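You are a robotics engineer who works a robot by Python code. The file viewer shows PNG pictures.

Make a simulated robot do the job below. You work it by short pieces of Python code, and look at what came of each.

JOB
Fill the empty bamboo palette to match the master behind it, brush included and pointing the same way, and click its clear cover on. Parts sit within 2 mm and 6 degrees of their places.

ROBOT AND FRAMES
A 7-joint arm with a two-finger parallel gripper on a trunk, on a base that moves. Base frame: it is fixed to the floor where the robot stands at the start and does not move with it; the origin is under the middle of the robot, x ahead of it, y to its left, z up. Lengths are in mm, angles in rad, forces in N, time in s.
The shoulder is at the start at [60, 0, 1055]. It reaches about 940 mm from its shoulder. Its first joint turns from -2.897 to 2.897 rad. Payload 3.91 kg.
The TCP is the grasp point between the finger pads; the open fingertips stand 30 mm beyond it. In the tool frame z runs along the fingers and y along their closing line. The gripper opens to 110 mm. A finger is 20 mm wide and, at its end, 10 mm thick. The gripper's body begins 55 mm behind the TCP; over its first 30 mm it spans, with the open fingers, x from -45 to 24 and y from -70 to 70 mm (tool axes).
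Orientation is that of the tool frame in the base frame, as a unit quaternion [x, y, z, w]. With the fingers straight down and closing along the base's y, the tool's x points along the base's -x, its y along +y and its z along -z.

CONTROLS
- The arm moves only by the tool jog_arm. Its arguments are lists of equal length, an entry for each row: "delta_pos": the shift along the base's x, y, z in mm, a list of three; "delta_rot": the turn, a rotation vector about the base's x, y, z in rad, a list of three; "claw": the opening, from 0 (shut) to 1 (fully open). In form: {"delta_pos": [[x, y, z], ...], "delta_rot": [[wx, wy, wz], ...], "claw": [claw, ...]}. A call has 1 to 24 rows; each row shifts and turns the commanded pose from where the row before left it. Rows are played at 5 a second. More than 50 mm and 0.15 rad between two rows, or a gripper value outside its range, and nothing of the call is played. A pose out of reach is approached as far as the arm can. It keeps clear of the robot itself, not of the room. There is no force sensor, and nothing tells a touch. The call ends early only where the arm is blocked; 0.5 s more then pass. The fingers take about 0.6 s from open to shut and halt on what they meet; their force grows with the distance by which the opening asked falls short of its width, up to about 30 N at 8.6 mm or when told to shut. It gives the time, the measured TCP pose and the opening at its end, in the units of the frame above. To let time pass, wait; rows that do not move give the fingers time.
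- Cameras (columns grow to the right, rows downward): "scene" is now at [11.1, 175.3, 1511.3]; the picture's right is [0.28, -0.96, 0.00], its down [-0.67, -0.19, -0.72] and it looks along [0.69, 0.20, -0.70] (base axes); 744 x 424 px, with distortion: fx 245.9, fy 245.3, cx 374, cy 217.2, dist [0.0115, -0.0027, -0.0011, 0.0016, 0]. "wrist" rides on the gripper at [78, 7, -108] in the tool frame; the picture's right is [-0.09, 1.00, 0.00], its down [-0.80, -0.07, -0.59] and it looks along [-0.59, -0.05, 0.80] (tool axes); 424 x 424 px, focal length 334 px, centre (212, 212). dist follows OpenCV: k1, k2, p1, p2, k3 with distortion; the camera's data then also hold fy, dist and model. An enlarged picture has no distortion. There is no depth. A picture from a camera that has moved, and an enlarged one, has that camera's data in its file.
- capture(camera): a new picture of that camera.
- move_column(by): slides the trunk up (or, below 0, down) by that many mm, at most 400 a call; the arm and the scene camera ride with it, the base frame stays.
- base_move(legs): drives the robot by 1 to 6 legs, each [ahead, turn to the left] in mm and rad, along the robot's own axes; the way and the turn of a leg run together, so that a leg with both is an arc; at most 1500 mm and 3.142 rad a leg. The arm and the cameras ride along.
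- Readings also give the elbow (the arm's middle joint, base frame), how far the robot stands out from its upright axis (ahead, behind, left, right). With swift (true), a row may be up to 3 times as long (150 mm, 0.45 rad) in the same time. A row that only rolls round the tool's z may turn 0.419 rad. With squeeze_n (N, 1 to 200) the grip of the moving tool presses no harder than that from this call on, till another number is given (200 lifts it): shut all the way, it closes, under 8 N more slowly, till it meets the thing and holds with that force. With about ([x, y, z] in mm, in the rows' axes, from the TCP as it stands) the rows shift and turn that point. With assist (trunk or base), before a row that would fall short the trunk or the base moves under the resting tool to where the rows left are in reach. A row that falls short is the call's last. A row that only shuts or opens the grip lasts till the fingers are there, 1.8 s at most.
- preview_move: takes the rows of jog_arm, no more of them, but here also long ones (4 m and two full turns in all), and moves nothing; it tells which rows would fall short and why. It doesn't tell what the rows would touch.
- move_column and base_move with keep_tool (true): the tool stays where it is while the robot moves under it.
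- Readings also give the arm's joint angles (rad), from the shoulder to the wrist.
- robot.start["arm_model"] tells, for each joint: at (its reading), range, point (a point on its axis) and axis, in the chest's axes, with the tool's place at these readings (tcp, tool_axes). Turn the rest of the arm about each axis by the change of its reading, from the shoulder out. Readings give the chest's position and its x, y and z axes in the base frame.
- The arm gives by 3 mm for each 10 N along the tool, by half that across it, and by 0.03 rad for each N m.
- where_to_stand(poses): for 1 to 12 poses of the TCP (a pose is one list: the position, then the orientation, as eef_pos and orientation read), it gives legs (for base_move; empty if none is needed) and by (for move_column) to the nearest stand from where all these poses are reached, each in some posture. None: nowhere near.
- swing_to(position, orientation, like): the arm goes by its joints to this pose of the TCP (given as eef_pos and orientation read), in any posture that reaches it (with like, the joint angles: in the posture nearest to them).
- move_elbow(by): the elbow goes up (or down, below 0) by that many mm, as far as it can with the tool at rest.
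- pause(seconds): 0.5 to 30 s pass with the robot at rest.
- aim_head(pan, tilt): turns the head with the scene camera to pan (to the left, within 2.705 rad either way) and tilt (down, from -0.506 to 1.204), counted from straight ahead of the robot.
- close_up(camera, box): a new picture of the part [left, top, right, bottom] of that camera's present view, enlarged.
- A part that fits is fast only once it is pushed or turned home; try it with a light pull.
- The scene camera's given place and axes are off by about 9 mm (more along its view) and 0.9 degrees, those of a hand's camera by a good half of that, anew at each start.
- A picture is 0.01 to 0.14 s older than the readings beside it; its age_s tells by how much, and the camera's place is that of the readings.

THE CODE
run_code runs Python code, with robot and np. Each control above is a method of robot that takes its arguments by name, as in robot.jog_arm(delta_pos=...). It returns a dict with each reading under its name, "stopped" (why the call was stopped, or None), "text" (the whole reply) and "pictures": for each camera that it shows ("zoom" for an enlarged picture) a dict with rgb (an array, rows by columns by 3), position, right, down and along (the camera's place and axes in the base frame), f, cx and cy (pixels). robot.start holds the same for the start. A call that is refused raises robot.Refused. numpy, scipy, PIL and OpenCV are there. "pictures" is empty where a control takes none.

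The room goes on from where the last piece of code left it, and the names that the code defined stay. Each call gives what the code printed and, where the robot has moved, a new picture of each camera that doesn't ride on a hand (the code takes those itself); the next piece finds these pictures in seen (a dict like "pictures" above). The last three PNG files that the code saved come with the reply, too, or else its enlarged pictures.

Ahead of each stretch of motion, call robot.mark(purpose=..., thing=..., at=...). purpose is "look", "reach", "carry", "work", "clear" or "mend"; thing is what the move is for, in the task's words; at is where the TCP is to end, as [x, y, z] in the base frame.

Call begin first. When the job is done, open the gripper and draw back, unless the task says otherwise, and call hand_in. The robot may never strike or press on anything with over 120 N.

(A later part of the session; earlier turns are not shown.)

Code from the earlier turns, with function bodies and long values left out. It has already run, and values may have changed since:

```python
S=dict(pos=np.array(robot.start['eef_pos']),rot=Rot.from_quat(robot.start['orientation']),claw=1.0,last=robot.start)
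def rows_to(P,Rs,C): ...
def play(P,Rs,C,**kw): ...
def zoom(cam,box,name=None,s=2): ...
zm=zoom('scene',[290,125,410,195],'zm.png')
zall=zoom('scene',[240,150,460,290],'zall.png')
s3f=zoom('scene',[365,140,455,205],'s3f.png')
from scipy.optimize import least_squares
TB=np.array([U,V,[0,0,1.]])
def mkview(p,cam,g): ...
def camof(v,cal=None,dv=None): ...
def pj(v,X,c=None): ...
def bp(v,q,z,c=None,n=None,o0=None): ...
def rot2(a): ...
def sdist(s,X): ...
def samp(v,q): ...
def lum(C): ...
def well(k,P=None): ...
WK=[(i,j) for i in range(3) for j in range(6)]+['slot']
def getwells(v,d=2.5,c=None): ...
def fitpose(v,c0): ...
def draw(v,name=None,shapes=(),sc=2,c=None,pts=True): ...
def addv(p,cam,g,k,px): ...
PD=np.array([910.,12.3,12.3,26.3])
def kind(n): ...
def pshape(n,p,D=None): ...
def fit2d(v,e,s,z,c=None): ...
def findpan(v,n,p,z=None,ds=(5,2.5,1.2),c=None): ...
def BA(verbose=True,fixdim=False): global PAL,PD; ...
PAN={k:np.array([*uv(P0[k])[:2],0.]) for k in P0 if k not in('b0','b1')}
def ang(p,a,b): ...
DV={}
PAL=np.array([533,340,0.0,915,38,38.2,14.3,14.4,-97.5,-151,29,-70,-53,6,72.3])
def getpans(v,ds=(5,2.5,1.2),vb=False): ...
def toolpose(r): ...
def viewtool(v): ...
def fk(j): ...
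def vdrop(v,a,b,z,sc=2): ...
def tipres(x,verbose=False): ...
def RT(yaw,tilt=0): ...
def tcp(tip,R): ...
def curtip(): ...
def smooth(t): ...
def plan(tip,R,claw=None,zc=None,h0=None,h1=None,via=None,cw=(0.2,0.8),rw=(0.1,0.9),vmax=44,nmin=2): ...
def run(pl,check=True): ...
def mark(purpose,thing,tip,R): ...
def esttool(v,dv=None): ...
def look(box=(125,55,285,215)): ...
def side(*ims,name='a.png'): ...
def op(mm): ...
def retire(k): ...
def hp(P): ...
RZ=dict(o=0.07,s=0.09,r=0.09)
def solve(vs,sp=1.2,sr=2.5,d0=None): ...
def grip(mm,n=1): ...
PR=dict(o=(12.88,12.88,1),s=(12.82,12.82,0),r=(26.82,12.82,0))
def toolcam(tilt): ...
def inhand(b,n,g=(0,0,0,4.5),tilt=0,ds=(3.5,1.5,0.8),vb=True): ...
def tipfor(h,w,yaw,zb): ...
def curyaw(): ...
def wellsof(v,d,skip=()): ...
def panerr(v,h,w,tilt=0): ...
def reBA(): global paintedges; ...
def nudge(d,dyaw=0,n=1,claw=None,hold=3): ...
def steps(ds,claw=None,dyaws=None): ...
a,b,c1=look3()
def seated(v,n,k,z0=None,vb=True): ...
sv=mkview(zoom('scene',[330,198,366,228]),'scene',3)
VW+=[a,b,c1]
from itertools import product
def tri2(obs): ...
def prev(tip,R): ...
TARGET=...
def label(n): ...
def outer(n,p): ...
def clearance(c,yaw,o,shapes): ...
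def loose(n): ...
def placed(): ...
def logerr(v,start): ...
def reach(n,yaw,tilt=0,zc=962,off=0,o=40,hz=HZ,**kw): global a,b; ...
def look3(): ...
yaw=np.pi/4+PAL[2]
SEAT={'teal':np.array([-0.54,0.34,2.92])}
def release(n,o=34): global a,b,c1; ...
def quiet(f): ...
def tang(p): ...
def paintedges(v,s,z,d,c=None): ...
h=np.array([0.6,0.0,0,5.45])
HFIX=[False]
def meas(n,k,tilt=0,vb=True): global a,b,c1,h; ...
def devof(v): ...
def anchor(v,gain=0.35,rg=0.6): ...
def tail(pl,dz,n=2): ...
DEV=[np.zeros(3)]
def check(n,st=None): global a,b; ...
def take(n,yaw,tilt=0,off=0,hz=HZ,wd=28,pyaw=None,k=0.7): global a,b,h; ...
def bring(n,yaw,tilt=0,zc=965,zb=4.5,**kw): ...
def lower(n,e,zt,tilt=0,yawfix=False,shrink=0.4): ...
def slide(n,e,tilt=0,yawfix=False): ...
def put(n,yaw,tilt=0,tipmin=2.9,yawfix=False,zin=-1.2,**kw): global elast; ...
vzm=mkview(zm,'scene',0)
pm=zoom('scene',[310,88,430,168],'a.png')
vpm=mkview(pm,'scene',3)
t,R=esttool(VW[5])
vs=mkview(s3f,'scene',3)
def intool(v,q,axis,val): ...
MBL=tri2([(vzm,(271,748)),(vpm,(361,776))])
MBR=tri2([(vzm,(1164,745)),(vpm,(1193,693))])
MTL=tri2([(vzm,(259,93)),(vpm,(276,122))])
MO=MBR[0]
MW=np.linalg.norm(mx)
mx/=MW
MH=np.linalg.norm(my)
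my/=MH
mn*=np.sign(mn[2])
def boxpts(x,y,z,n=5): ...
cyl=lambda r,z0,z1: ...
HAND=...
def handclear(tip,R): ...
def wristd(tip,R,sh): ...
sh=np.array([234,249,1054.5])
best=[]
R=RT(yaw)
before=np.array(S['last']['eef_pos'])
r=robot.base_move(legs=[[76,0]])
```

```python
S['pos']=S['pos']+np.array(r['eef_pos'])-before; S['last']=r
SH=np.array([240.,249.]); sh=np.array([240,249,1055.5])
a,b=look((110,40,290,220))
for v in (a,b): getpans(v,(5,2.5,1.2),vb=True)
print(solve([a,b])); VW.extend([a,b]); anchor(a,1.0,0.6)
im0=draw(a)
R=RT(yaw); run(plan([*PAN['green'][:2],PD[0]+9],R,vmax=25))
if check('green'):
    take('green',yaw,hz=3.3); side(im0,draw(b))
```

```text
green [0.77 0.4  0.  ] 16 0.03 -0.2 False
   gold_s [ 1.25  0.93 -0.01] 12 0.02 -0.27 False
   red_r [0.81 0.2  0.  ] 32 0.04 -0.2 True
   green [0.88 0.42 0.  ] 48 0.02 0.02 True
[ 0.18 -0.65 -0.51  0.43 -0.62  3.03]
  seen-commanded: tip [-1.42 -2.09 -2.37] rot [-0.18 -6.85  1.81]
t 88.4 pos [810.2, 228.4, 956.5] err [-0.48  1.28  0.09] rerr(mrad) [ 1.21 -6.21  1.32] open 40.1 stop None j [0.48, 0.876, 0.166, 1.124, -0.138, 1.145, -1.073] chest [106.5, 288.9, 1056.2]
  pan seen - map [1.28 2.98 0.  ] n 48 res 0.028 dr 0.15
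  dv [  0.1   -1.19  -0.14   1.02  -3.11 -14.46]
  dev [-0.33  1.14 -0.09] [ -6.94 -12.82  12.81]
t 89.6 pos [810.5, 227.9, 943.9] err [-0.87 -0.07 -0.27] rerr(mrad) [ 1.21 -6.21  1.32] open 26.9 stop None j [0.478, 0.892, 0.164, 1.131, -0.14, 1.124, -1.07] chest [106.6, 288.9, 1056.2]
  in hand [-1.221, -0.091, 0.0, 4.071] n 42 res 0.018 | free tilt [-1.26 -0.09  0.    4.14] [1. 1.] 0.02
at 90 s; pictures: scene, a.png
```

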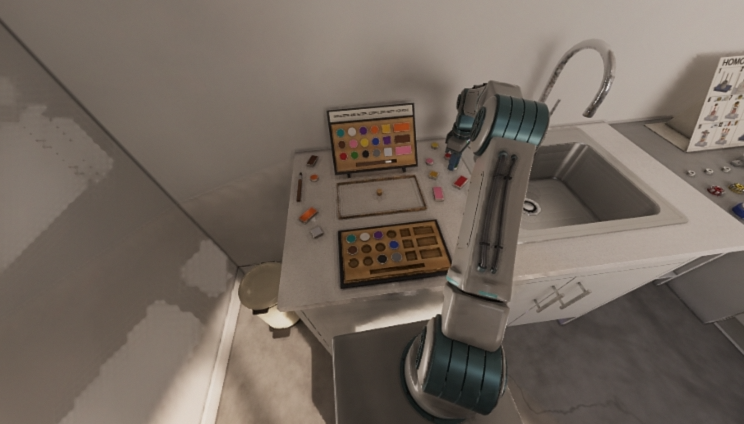

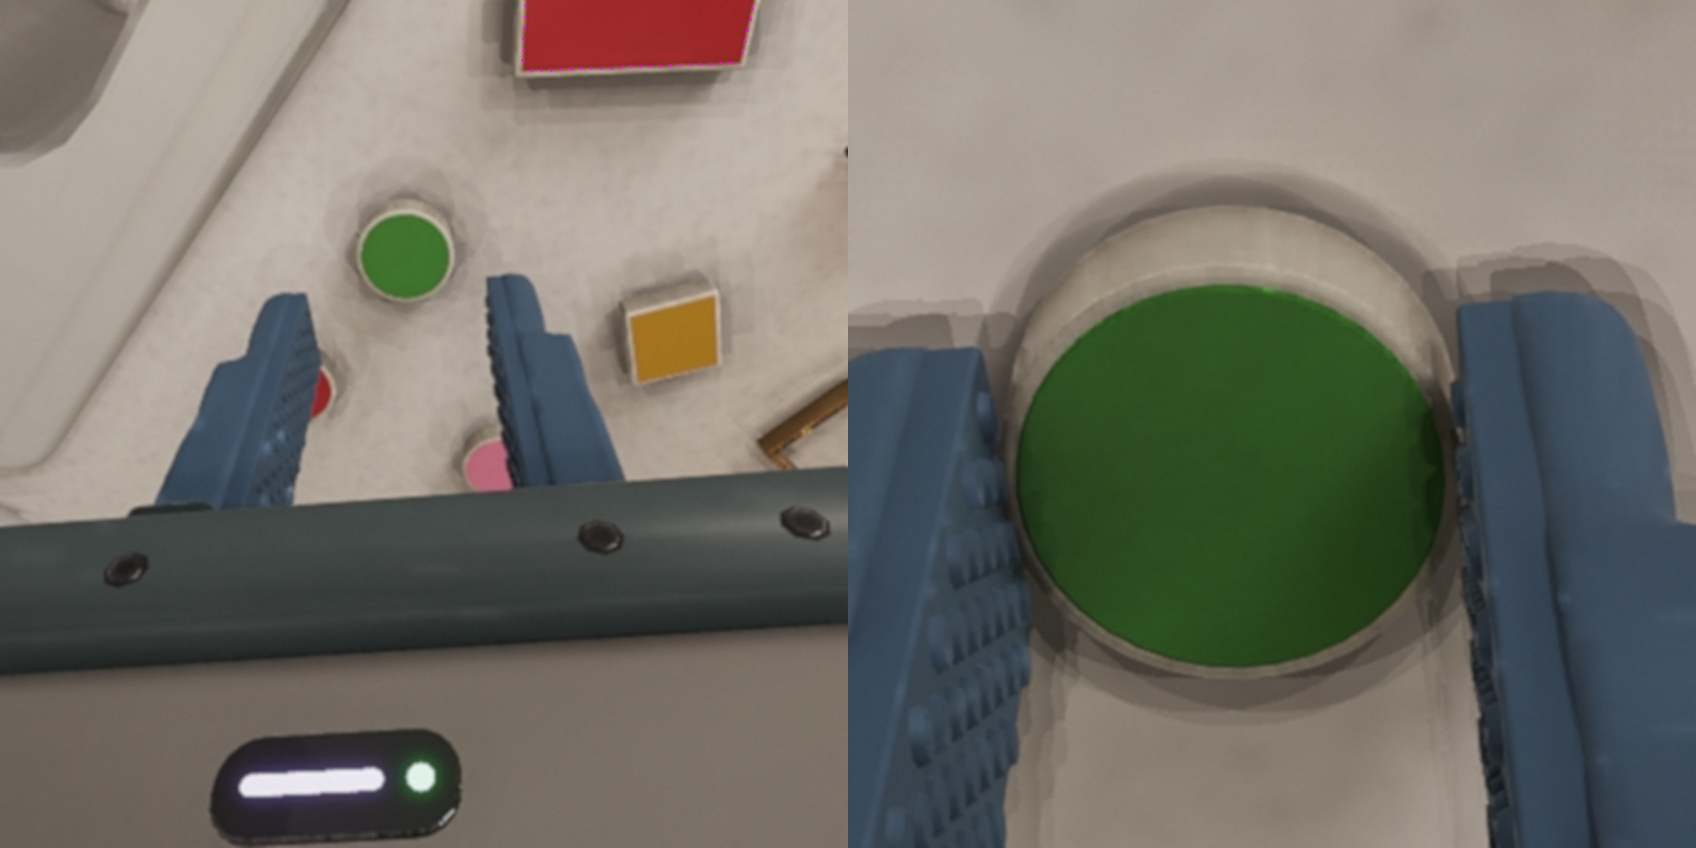

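```python
SYAW={}
def sshape(n):
    w=well(TARGET[n]); s=SEAT[n]; return (w[0]+s[0],w[1]+s[1],w[2]+SYAW.get(n,0)+(np.pi/2 if kind(n)=='r' else 0),*PR[kind(n)])
def solve(vs,sp=1.2,sr=2.5,d0=None):
    g=('wrist',vs[0]['g'])
    def f(x):
        out=[x[:3]/sp,x[3:]/sr]
        for v in vs:
            c=camof(v,None,{g:x})
            for k,e in list(v['E'].items())+list(v.get('L',{}).items()):
                wt=1
                if isinstance(k,str) and k.startswith('S:'): s,z,off=sshape(k[2:]),PAL[3]+3.15,(0 if v['f']>500 else -0.15); wt=0.5
                elif k in PAN: s,z=pshape(k,PAN[k]),PD[0]; off=RZ[kind(k)] if v['f']>500 else -0.1
                elif k in WK: s,z,off=well(k),PAL[3],0
                else: continue
                X=bp(v,e,z,c); out.append(wt*(sdist(s,X)-off)/(np.linalg.norm(X[0]-c[0])*(0.0004+0.6/v['f'])))
        return np.concatenate(out)
    r=least_squares(f,DV.get(g,np.zeros(6)),loss='soft_l1'); DV[g]=r.x; return r.x
def marksof(v,d,skip):
    v['L']={}
    for n,s in SEAT.items():
        if s is None or n in('white','silver_s') or TARGET[n]==skip: continue
        sh_=sshape(n); o,R=camof(v)
        if R[:,2]@(np.r_[sh_[:2],PAL[3]]-o)<30: continue
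        q=pj(v,[*sh_[:2],PAL[3]+3])
        if not(-20<q[0]<444 and -20<q[1]<444): continue
        C=samp(v,np.clip(q,2,421)[None])[0]
        if C[2]>C[0]*1.25+5 and C[1]>C[0]*1.1 and C[1]<C[2] and n not in('blue','teal'): continue
        e=paintedges(v,sh_,PAL[3]+3.15,d)
        if len(e)>=14: v['L']['S:'+n]=e
def locate(vs,k=None,ds=(4,2,1,0.6)):
    for d in ds:
        for v in vs:
            dd=max(d,1.0) if v['f']<500 else d
            wellsof(v,dd,skip=(k,) if d>2.5 else ()); marksof(v,dd,k)
        x=solve(vs)
    res=np.concatenate([sdist(well(kk),bp(v,e,PAL[3])) for v in vs for kk,e in v['E'].items() if kk in WK]+[[0]])
    print('  dv',x,'well edges',len(res),'in',len({kk for v in vs for kk in v['E'] if kk in WK}),'res %.3f'%np.median(abs(res)),'pans',sorted({kk[2:] for v in vs for kk in v['L']}))
def check(n,st=None):
    global a,b
    a,b=look(CBOX[0])
    r_=findpan(b,n,PAN[n],ds=(6,3,1.2,0.8))
    if r_ is None or len(r_[1])<20 or r_[2]>0.12 or abs(r_[3])>0.45 or np.linalg.norm(r_[0][:2]-PAN[n][:2])>5.5:
        side(draw(a,None,[(pshape(n,PAN[n]),PD[0])]),draw(b)); print('NOT AS MAPPED',r_ and (r_[0]-PAN[n],len(r_[1]),r_[2:])); return False
    print('  pan seen - map',r_[0]-PAN[n],'n',len(r_[1]),'res %.3f dr %.2f'%r_[2:])
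    PAN[n]=(PAN[n]+r_[0])/2; PAN[n][2]=r_[0][2]
    b['E'][n]=r_[1]; print('  dv',solve([b]))
    r_=findpan(b,n,PAN[n],ds=(1.5,0.8)); PAN[n]=r_[0]; b['E'][n]=r_[1]; VW.extend([a,b])
    DEV[0],w=devof(a); print('  dev',DEV[0],w*1000); return True
CBOX=[(125,55,285,215)]
ims=[]
if put('green',yaw,zc=962,h0=950,h1=958):
    ims.append(draw(c1)); release('green')
ims.append(draw(b)); side(*ims)
```

```text
green finger clearance in the palette (4.1, 'black')
t 93.6 pos [392.5, 486.1, 966.9] err [0.89 1.37 1.06] rerr(mrad) [-1.74 -0.98  1.32] open 26.9 stop None j [0.026, 0.051, 0.433, 2.47, -0.038, 0.625, -0.318] chest [106.6, 289.1, 1056.2]
  in hand [-1.214, -0.065, 0.0, 4.079] n 42 res 0.015 | free tilt [-1.12 -0.08 -0.    3.89] [-1. -4.] 0.013
  dv [ 0.37 -0.62  0.34 -1.02 -1.24  6.15] well edges 244 in 6 res 0.063 pans ['black', 'brown', 'grey']
  ERR [0.3  2.27 4.96] yaw 783.9 lean [-0.25 -0.74]
  dev [0.32 2.24 0.95]
t 94.6 pos [391.6, 486.7, 958.6] err [-0.21  3.35  0.34] rerr(mrad) [-0.76 -2.73  1.32] open 26.9 stop None j [0.023, 0.073, 0.429, 2.482, -0.058, 0.593, -0.302] chest [106.5, 289.0, 1056.1]
  in hand [-1.595, -0.03, -0.0, 4.763] n 41 res 0.039 | free tilt [-1.09 -0.1  -0.    3.76] [  3. -23.] 0.02
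  dv [-0.1   0.09  0.56 -0.84 -2.01  2.43] well edges 216 in 6 res 0.085 pans ['black', 'brown', 'grey']
  ERR [-0.04  0.05 -3.43] yaw 784.0 lean [-2.62 -1.35]
  asked [-0.18 -1.37] unasked: tangential -0.72 radial -0.48 z -0.43
t 95.3 pos [391.5, 486.8, 958.5] err [-0.31  3.45  0.24] rerr(mrad) [-1.74 -0.98  1.32] open 34.4 stop None j [0.023, 0.073, 0.429, 2.482, -0.058, 0.592, -0.302] chest [106.5, 289.0, 1056.2]
  dv [ 0.31 -0.14 -0.21  0.39  2.46  0.08] well edges 174 in 5 res 0.058 pans ['black', 'blue', 'grey']
  seated green [-0.27  0.1   3.7 ] yaw 0 n 48 res 0.027 tilt [ 6. -9.]
  seen-commanded: tip [-0.82  2.15 -0.27] rot [ 2.15 -0.12  3.46]
at 95 s; pictures: scene, a.png
```

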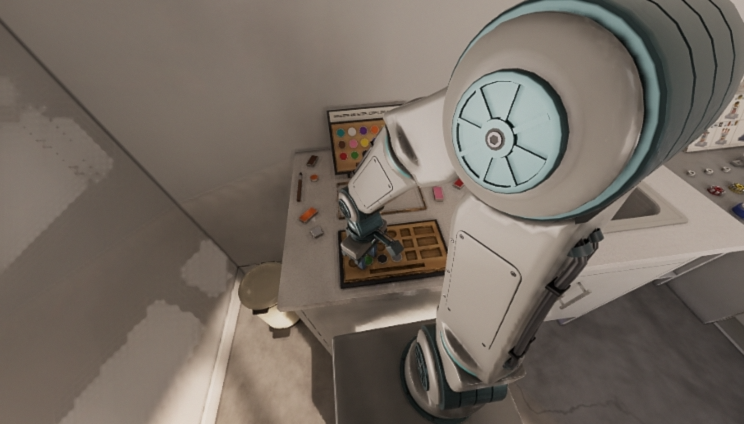

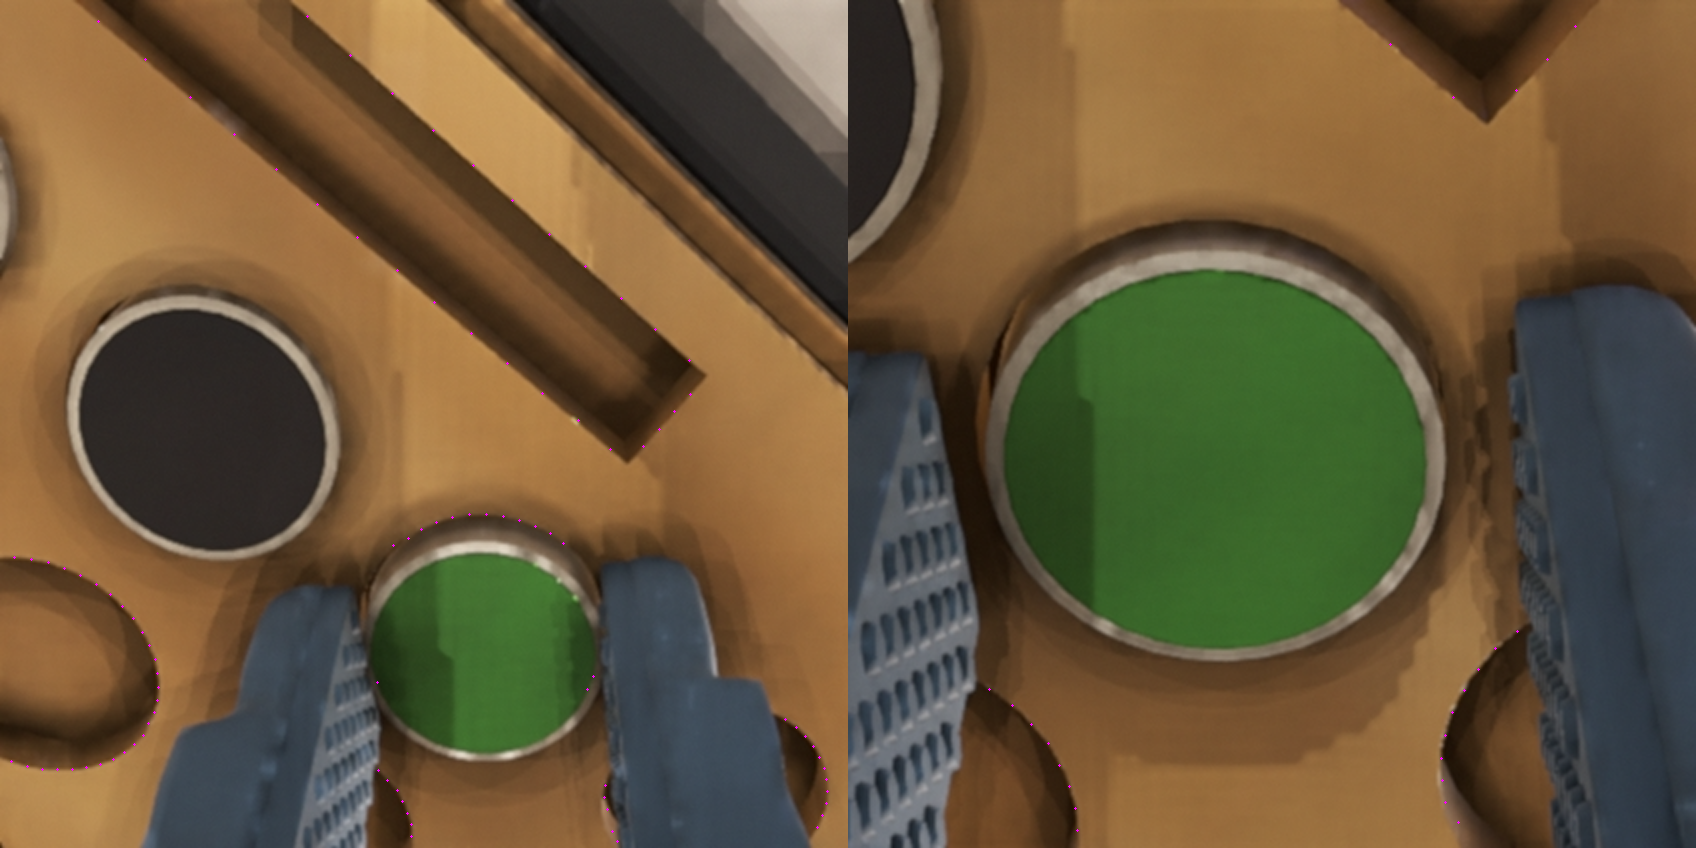

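```python
def run(pl,check=True,room=9):
    P,Rs,C=pl
    cl=np.array([handclear(TB@(p+q.apply([0,0,30])),q) for p,q in zip(P,Rs)])
    if cl.min()<60: print('  room to master, wall',cl.min(0))
    if cl.min()<room: print(cl.T); raise RuntimeError('too near')
    if check and len(P)<=24:
        tx=robot.preview_move(**rows_to(P,Rs,C))['text']
        if 'every row is in reach' not in tx: print(tx); raise RuntimeError('not in reach')
    for i in range(0,len(P),24):
        r=play(P[i:i+24],Rs[i:i+24],C[i:i+24])
        if r['stopped']: raise RuntimeError('stopped')
    return r
if reach('red',yaw,zc=960,h0=952,h1=948):
    im0=draw(a); take('red',yaw,hz=3.3); side(im0,draw(b))
```

```text
red finger clearance (34.5, 'pink')
  room to master, wall [47.6 59.5]
t 99.3 pos [871.5, 241.9, 955.4] err [ 3.25  0.09 -1.01] rerr(mrad) [0.76 2.72 3.06] open 39.6 stop None j [0.412, 1.126, 0.154, 0.627, -0.141, 1.396, -1.077] chest [106.7, 288.9, 1056.2]
  pan seen - map [ 0.35 -0.03 -0.  ] n 48 res 0.019 dr 0.05
  dv [ 0.11 -0.   -0.27  0.4   0.05 -0.  ]
  dev [ 1.37 -2.57 -0.48] [1.85 2.87 3.56]
  room to master, wall [60.5 59.9]
t 100.6 pos [868.6, 244.4, 943.2] err [ 1.59  1.08 -1.24] rerr(mrad) [0.   0.   3.06] open 27.0 stop None j [0.41, 1.124, 0.154, 0.668, -0.141, 1.358, -1.07] chest [106.5, 288.9, 1056.2]
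  in hand [-1.083, -0.07, 0.0, 5.075] n 43 res 0.02 | free tilt [-0.85 -0.11  0.    4.62] [ -3. -10.] 0.018
at 101 s; pictures: scene, a.png
```

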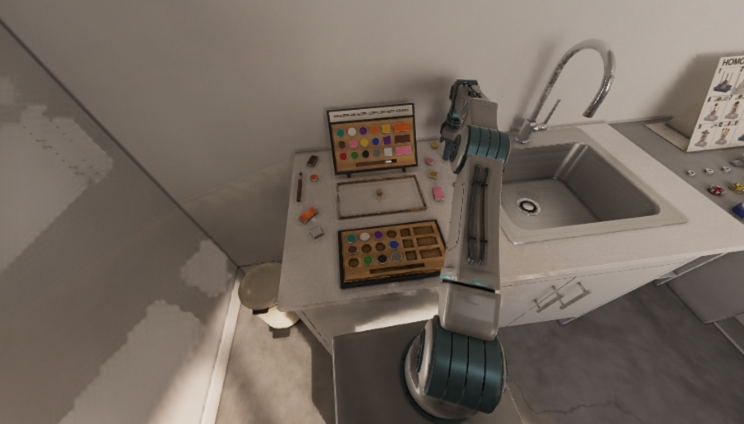

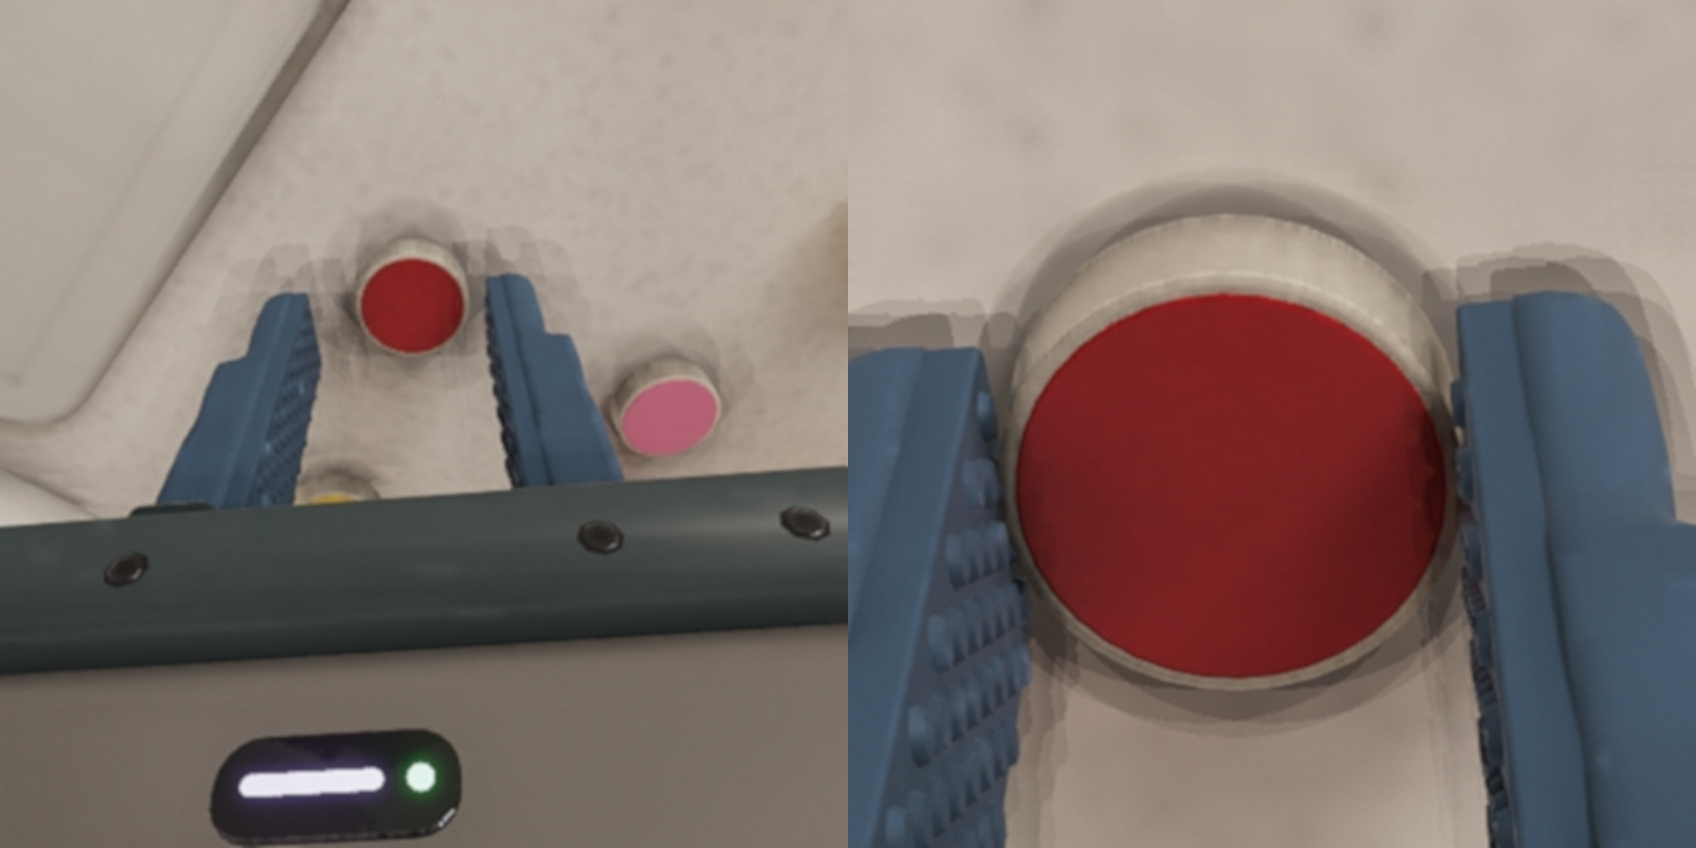

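```python
ims=[]
if put('red',yaw,zc=963,h0=950,h1=958,tipmin=3.1):
    ims.append(draw(c1)); release('red')
ims.append(draw(b)); side(*ims)
```

```text
red finger clearance in the palette (1.8, 'brown')
  room to master, wall [42.9 61.7]
t 105.1 pos [381.8, 523.0, 965.5] err [-0.63  1.51  0.67] rerr(mrad) [-2.5  -3.71  3.06] open 27.0 stop None j [-0.077, 0.094, 0.45, 2.423, -0.075, 0.634, -0.169] chest [106.6, 289.1, 1055.8]
  in hand [-1.046, -0.08, 0.0, 5.032] n 46 res 0.02 | free tilt [-0.92 -0.09  0.    4.78] [-6. -5.] 0.016
  dv [ 0.69 -1.42 -0.32  0.43 -0.8   2.  ] well edges 150 in 4 res 0.055 pans ['black', 'green']
  ERR [-0.71  1.12  4.69] yaw -784.5 lean [-1.89  0.96]
  dev [-0.75  1.11  0.74]
t 106.0 pos [384.0, 523.0, 961.5] err [1.   2.05 2.93] rerr(mrad) [-2.5  -3.71  3.06] open 27.0 stop None j [-0.079, 0.112, 0.447, 2.426, -0.091, 0.616, -0.161] chest [106.2, 288.9, 1055.9]
  in hand [-1.079, -0.071, -0.0, 5.095] n 44 res 0.023 | free tilt [-0.91 -0.09  0.    4.77] [-6. -7.] 0.015
  dv [ 1.54 -1.32  0.71  0.11 -1.21  2.08] well edges 144 in 4 res 0.058 pans ['black', 'green']
  ERR [ 0.5   0.29 -0.53] yaw -784.6 lean [-0.78  2.2 ]
  asked [ 0.41 -0.68] unasked: tangential -0.53 radial 0.62 z 1.34
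t 106.7 pos [383.7, 522.0, 957.9] err [0.98 1.34 0.33] rerr(mrad) [-3.48 -1.97  3.06] open 27.0 stop None j [-0.079, 0.115, 0.445, 2.429, -0.094, 0.609, -0.155] chest [106.6, 289.1, 1055.7]
  in hand [-1.09, -0.07, -0.0, 5.111] n 44 res 0.021 | free tilt [-0.9  -0.1  -0.    4.74] [-6. -8.] 0.011
  dv [ 1.47 -0.72 -1.25  1.11  0.57  3.3 ] well edges 133 in 4 res 0.061 pans ['black', 'green']
  ERR [ 0.44  0.03 -2.51] yaw 784.8 lean [0.88 0.41]
t 107.4 pos [383.7, 522.3, 957.8] err [0.98 1.64 0.23] rerr(mrad) [-4.24 -4.69  3.06] open 33.8 stop None j [-0.08, 0.117, 0.445, 2.428, -0.096, 0.609, -0.154] chest [106.5, 289.1, 1055.8]
  dv [ 1.68 -1.08 -1.05  0.72 -0.55  0.03] well edges 91 in 3 res 0.063 pans ['black', 'green']
  seated red [ 0.22 -0.15  3.23] yaw 0 n 48 res 0.018 tilt [ 3. -8.]
  seen-commanded: tip [0.45 1.11 0.3 ] rot [-2.47 -1.46  1.87]
at 107 s; pictures: scene, a.png
```

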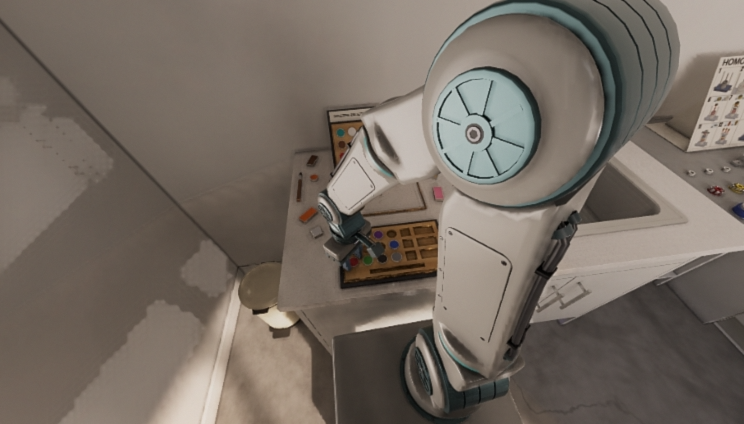

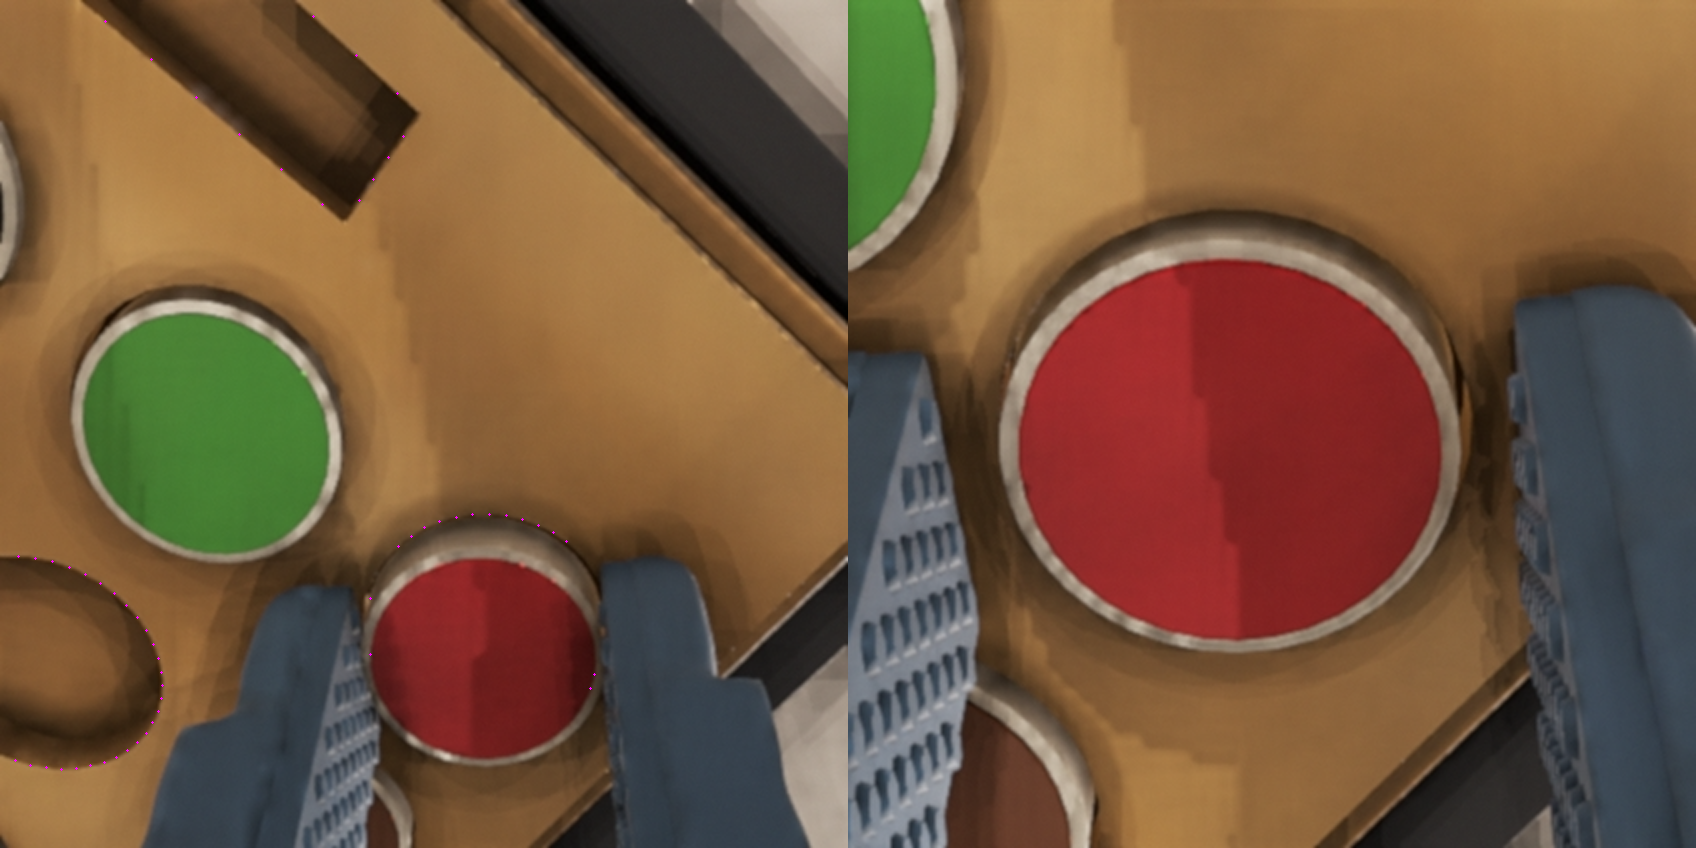

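```python
if reach('orange',yaw,zc=958,h0=952,h1=946,via=[(600,450),(790,500)]):
    im0=draw(a); take('orange',yaw,hz=3.0); side(im0,draw(b))
```

```text
orange finger clearance (31.1, 'brown_r')
  room to master, wall [ 18.8 102.7]
t 110.6 pos [708.9, 717.7, 955.4] err [ 1.47  0.56 -1.01] rerr(mrad) [1.74 0.98 0.34] open 39.7 stop None j [-0.234, 1.005, 0.325, 0.897, -0.284, 1.272, -0.255] chest [106.5, 289.2, 1055.8]
  pan seen - map [-0.69  0.83  0.  ] n 48 res 0.023 dr 0.09
  dv [-0.49  0.02  0.26  0.31 -0.3  -0.04]
  dev [ 1.54 -1.95 -0.55] [ 2.93 -0.19  1.53]
  room to master, wall [ 18.5 103.5]
t 111.7 pos [706.7, 718.1, 943.5] err [ 1.13 -0.38 -1.29] rerr(mrad) [0.   0.   0.34] open 26.8 stop None j [-0.237, 1.012, 0.323, 0.918, -0.284, 1.246, -0.248] chest [106.6, 289.1, 1055.8]
  in hand [-0.217, -0.129, -0.0, 3.757] n 46 res 0.027 | free tilt [ 0.04 -0.16 -0.    3.26] [ -5. -11.] 0.019
at 112 s; pictures: scene, a.png
```

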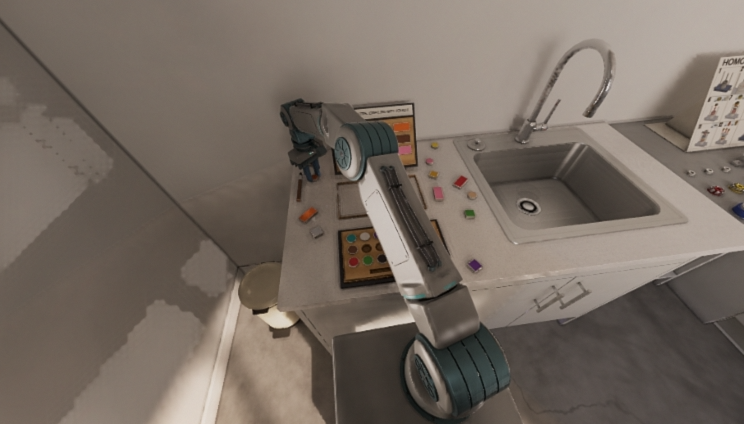

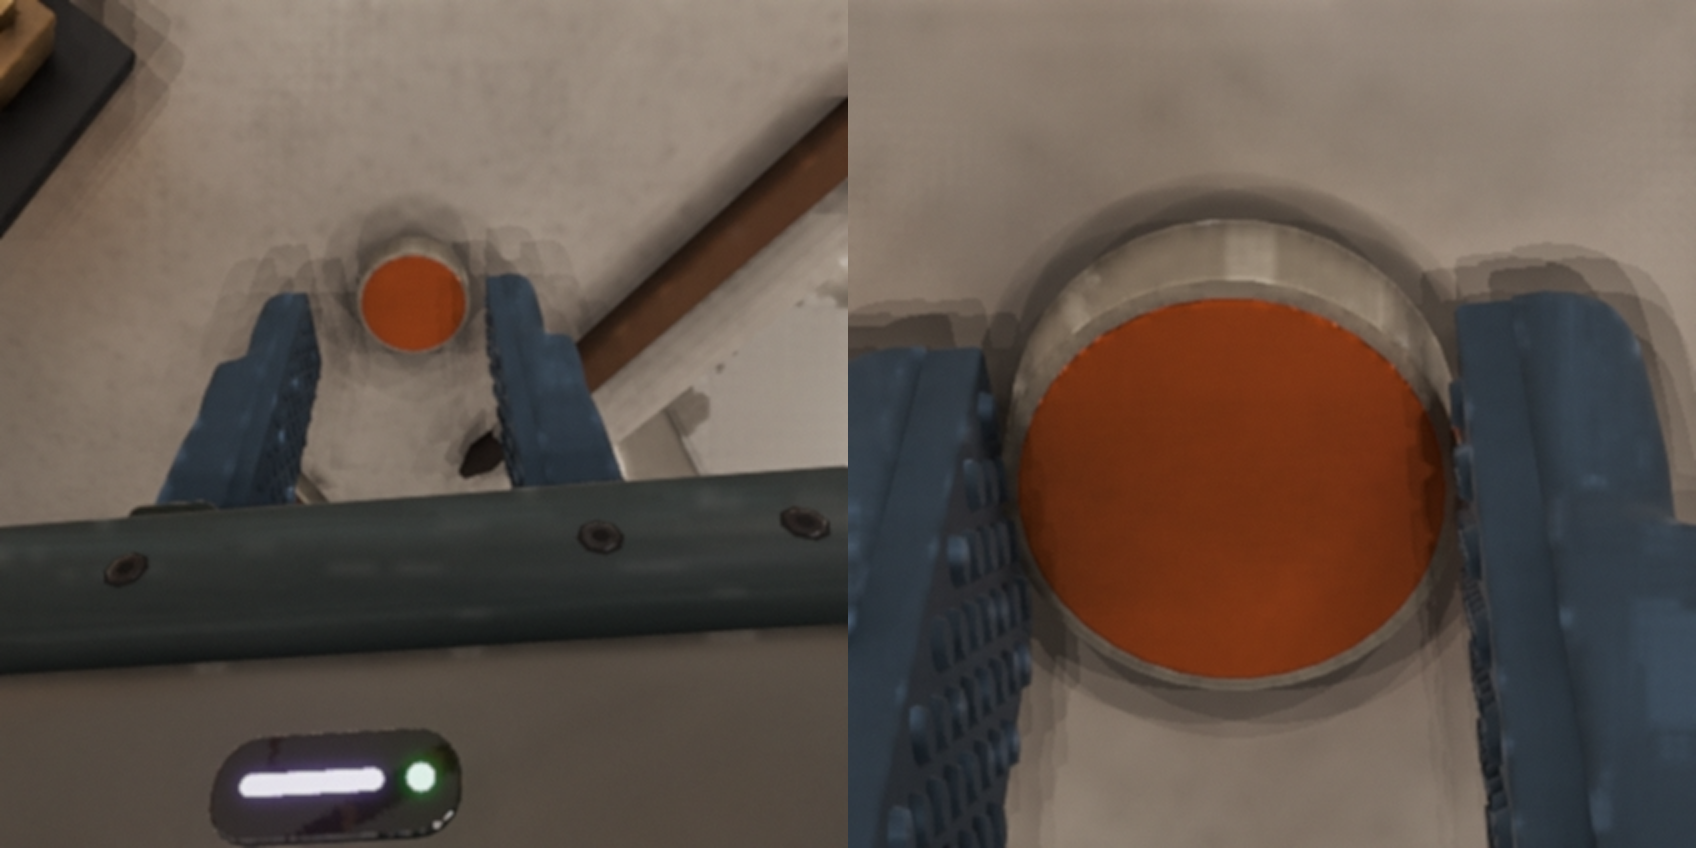

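```python
yaw2=-np.pi/4+PAL[2]; ims=[]
if put('orange',yaw2,zc=962,h0=948,h1=958,tipmin=3.1,via=[(790,480),(650,350)]):
    ims.append(draw(c1)); release('orange')
ims.append(draw(b)); side(*ims)
```

```text
orange finger clearance in the palette (3.1, 'blue')
  room to master, wall [ 20.1 105. ]
t 115.9 pos [486.1, 428.8, 967.7] err [2.77 0.7  1.55] rerr(mrad) [ 0.  -0.  -0.1] open 26.7 stop None j [-0.072, 0.162, 0.019, 2.314, -0.005, 0.665, 0.913] chest [106.1, 289.1, 1055.9]
  in hand [-0.197, -0.157, -0.0, 3.686] n 45 res 0.027 | free tilt [-0.13 -0.15 -0.    3.55] [-9. -2.] 0.019
  dv [-0.26 -1.33 -0.1  -0.53 -0.57 -1.77] well edges 329 in 8 res 0.087 pans ['blue', 'grey', 'purple']
  ERR [1.09 0.25 4.24] yaw -785.3 lean [-0.51  0.71]
  dev [1.09 0.29 0.31]
t 116.9 pos [484.6, 428.2, 958.6] err [ 1.86  0.41 -0.44] rerr(mrad) [-1.93  0.54 -0.1 ] open 26.7 stop None j [-0.073, 0.176, 0.019, 2.323, -0.007, 0.642, 0.915] chest [106.2, 289.1, 1055.9]
  in hand [-0.242, -0.114, -0.0, 3.768] n 44 res 0.018 | free tilt [-0.15 -0.11  0.    3.6 ] [-8. -3.] 0.015
  dv [-0.68 -1.31 -1.21 -0.15  0.54  1.25] well edges 270 in 8 res 0.100 pans ['blue', 'grey', 'purple']
  ERR [ 0.31  0.45 -2.96] yaw 784.5 lean [-0.33 -0.38]
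  asked [-0.65 -0.13] unasked: tangential 0.35 radial -0.09 z 0.04
t 117.4 pos [484.5, 428.4, 958.6] err [ 1.76  0.61 -0.44] rerr(mrad) [ 0.  -0.  -0.1] open 33.7 stop None j [-0.073, 0.178, 0.019, 2.323, -0.007, 0.641, 0.916] chest [106.1, 289.1, 1055.9]
  dv [-0.56 -1.44 -1.02 -0.24 -0.16  0.67] well edges 241 in 6 res 0.086 pans ['blue', 'grey', 'purple']
  seated orange [0.18 0.65 3.46] yaw 0 n 48 res 0.024 tilt [-9. -1.]
  seen-commanded: tip [ 1.06  0.78 -0.04] rot [-0.22 -0.52 -0.58]
at 117 s; pictures: scene, a.png
```

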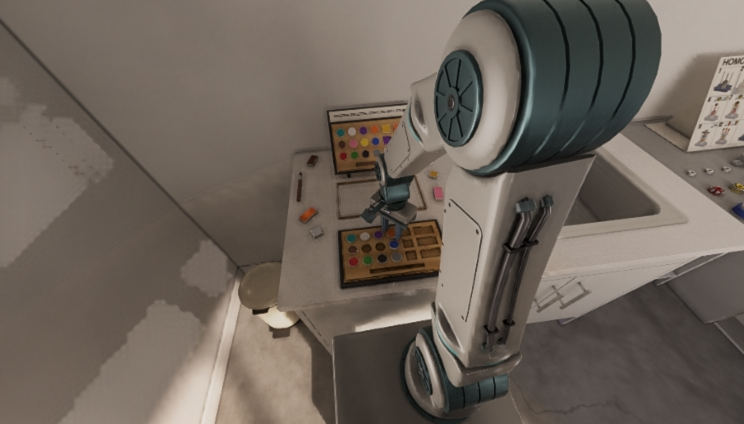

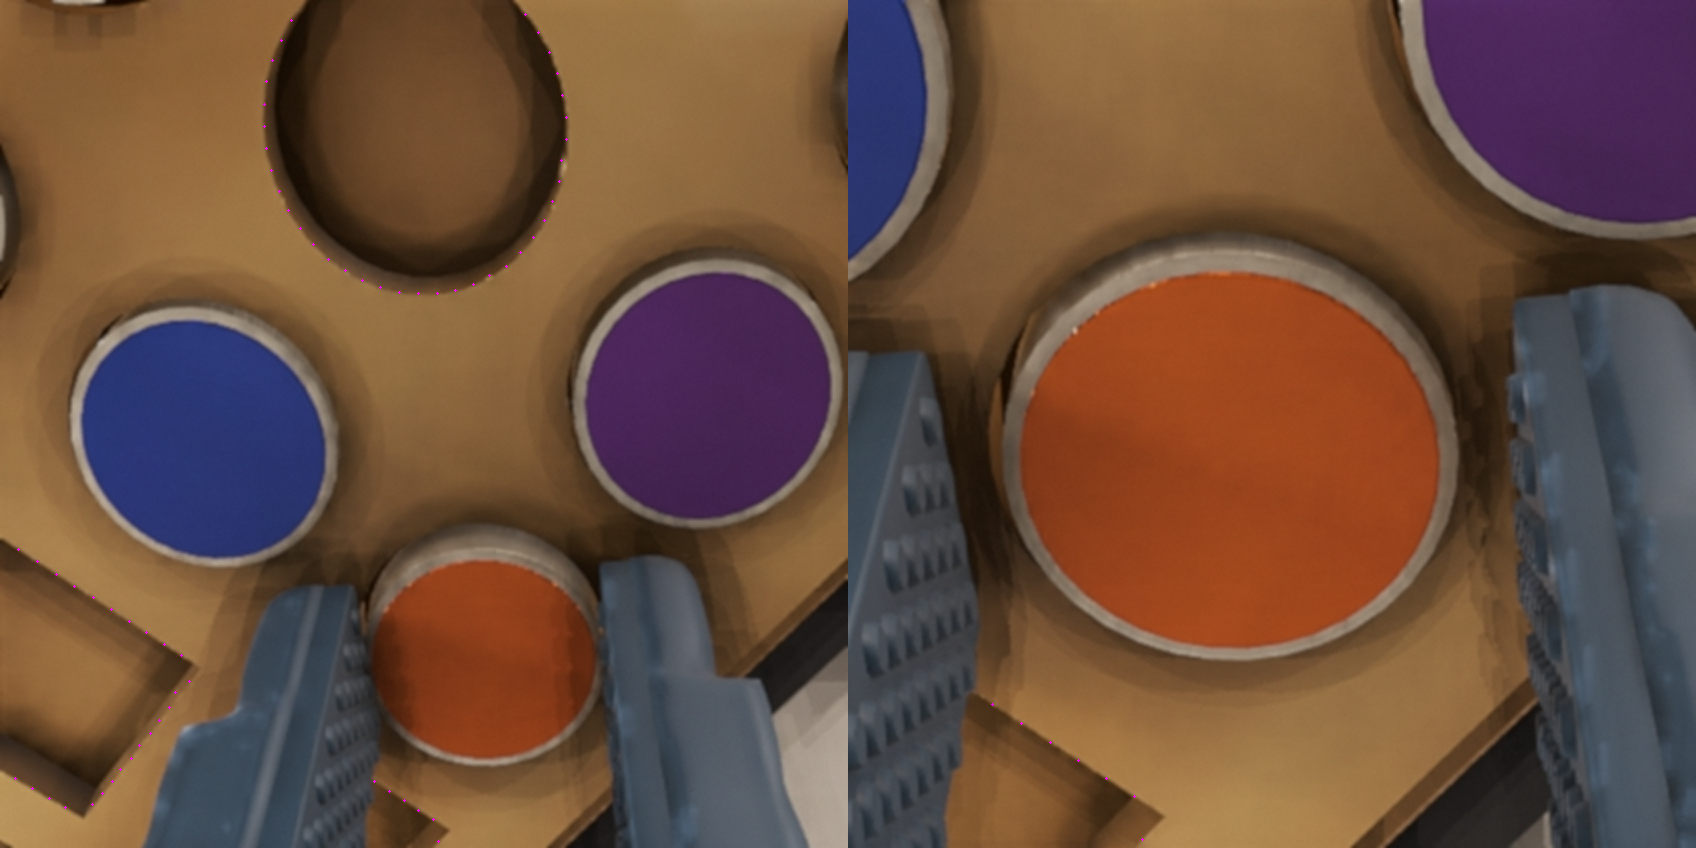

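```python
for y in (-1.3,-1.35,-1.4,-1.45,-1.5): print(y,handclear([*PAN['pink'][:2],914],RT(y)))
yp=-1.4; R=RT(yp); c=PAN['pink'][:2]
mark('reach',label('pink'),[*c,PD[0]-3.3],R)
run(plan([*c,PD[0]+9],R,op(40),zc=956,h0=952,h1=944,via=[(660,160),(800,70)],cw=(0.25,0.8),rw=(0.1,0.65)))
ok=check('pink')
side(draw(a),draw(b)); zoom('scene',[380,110,480,190],'b.png')
```

```text
-1.3 (np.float64(12.2), np.float64(81.1))
-1.35 (np.float64(14.8), np.float64(81.3))
-1.4 (np.float64(17.4), np.float64(81.6))
-1.45 (np.float64(17.1), np.float64(81.3))
-1.5 (np.float64(14.3), np.float64(81.1))
  room to master, wall [17.4 81.6]
t 120.5 pos [832.8, 312.8, 956.3] err [ 1.61  0.98 -0.11] rerr(mrad) [ 2.14  3.38 -3.62] open 39.6 stop None j [0.187, 0.942, -0.169, 0.997, 0.148, 1.22, 1.066] chest [106.1, 289.1, 1055.9]
  pan seen - map [ 0.49 -2.83  0.  ] n 48 res 0.066 dr 0.19
  dv [-0.09 -1.41  0.67  0.01 -0.48 -0.3 ]
  dev [ 1.18 -0.93 -0.16] [ 3.27  4.21 -1.12]
at 121 s; pictures: scene, a.png, b.png
```

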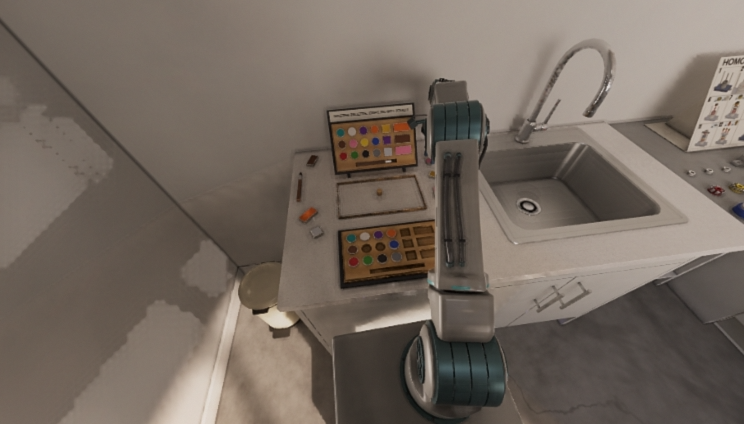

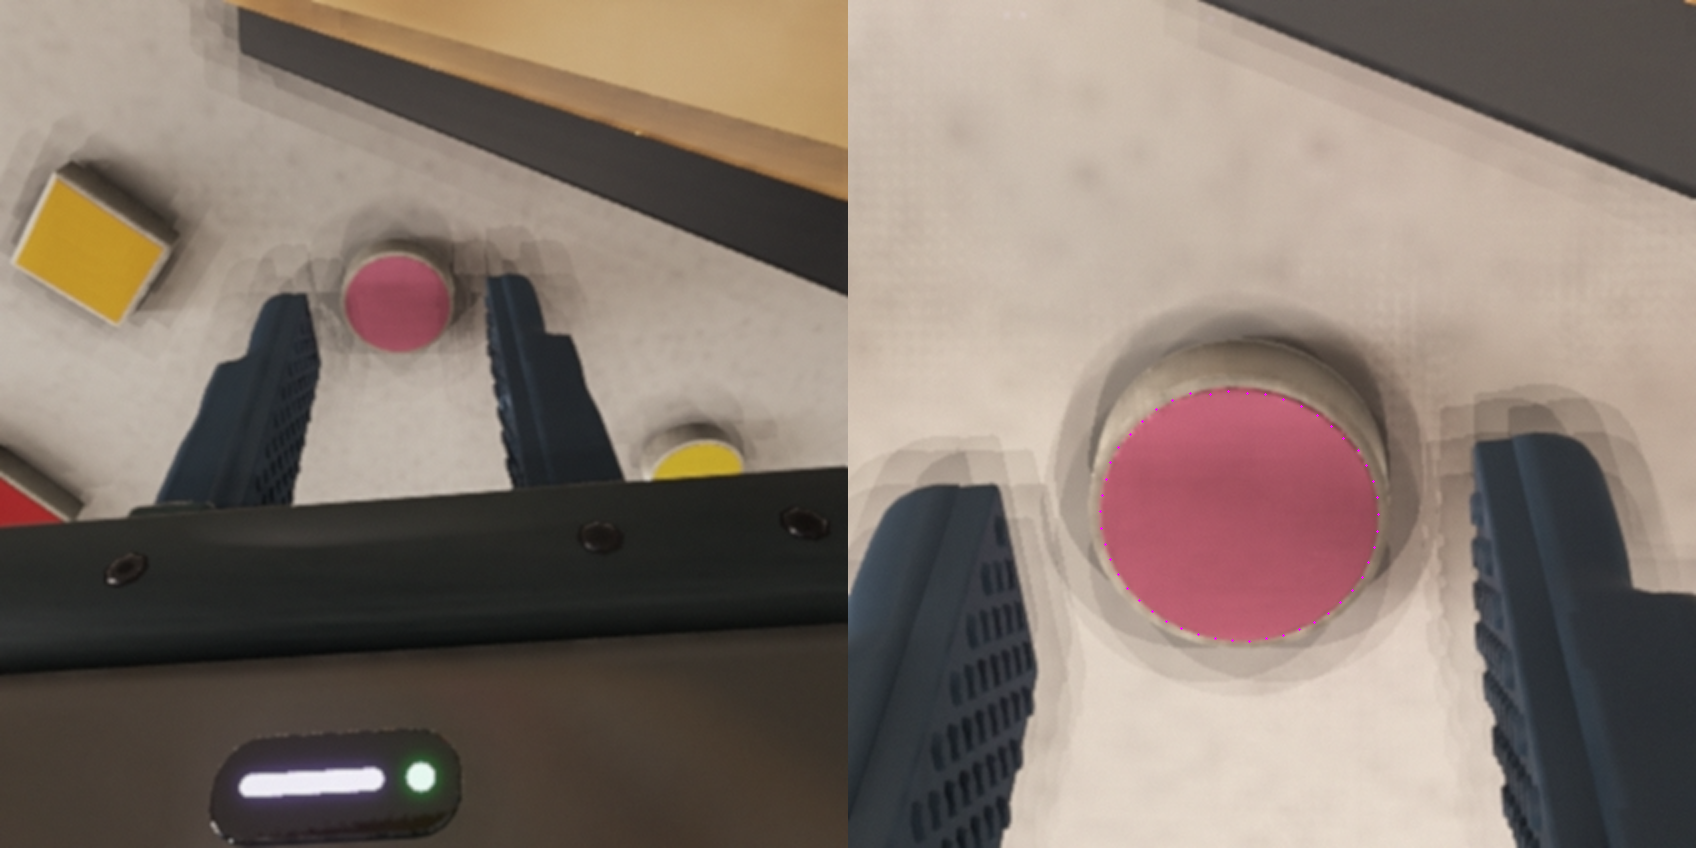

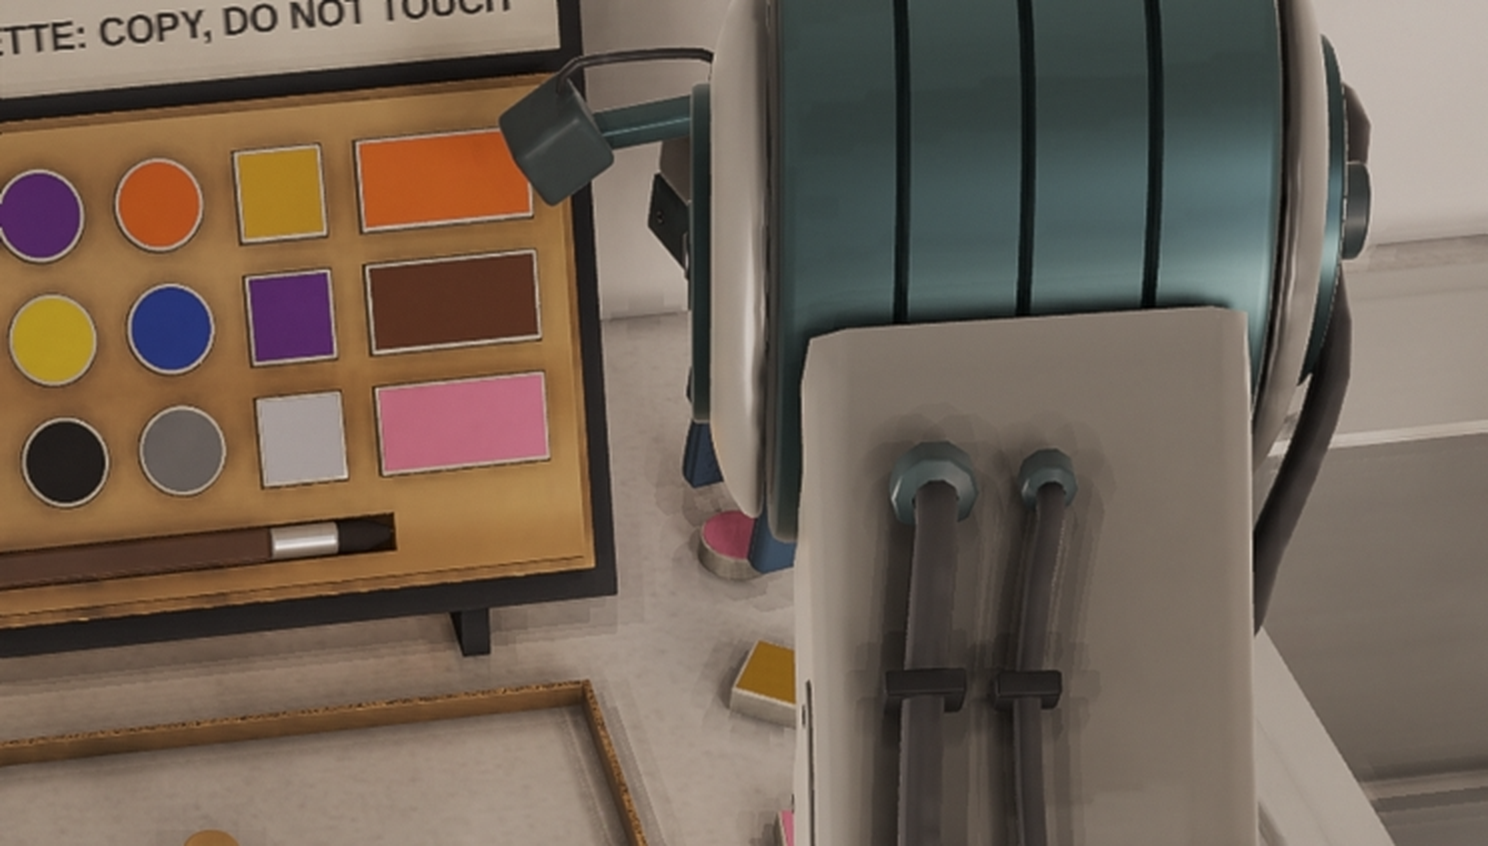

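```python
take('pink',yp,hz=3.0)
hh=inhand(b,'pink',h,ds=(0.7,0.45)); draw(b,'a.png'); b['E'].pop('held')
```

```text
room to master, wall [17.7 81.9]
t 121.8 pos [833.2, 311.0, 945.0] err [2.36 0.07 0.48] rerr(mrad) [ 2.14  3.38 -0.86] open 27.1 stop None j [0.188, 0.955, -0.169, 1.005, 0.15, 1.197, 1.063] chest [106.2, 289.1, 1055.9]
  in hand [-0.155, -0.273, -0.0, 2.82] n 44 res 0.057 | free tilt [-0.22 -0.26 -0.    2.92] [12. -0.] 0.043
  in hand [-0.049, -0.191, 0.0, 2.646] n 43 res 0.049 | free tilt [-0.29 -0.2  -0.    3.07] [17.  4.] 0.022
at 122 s; pictures: scene, a.png
```

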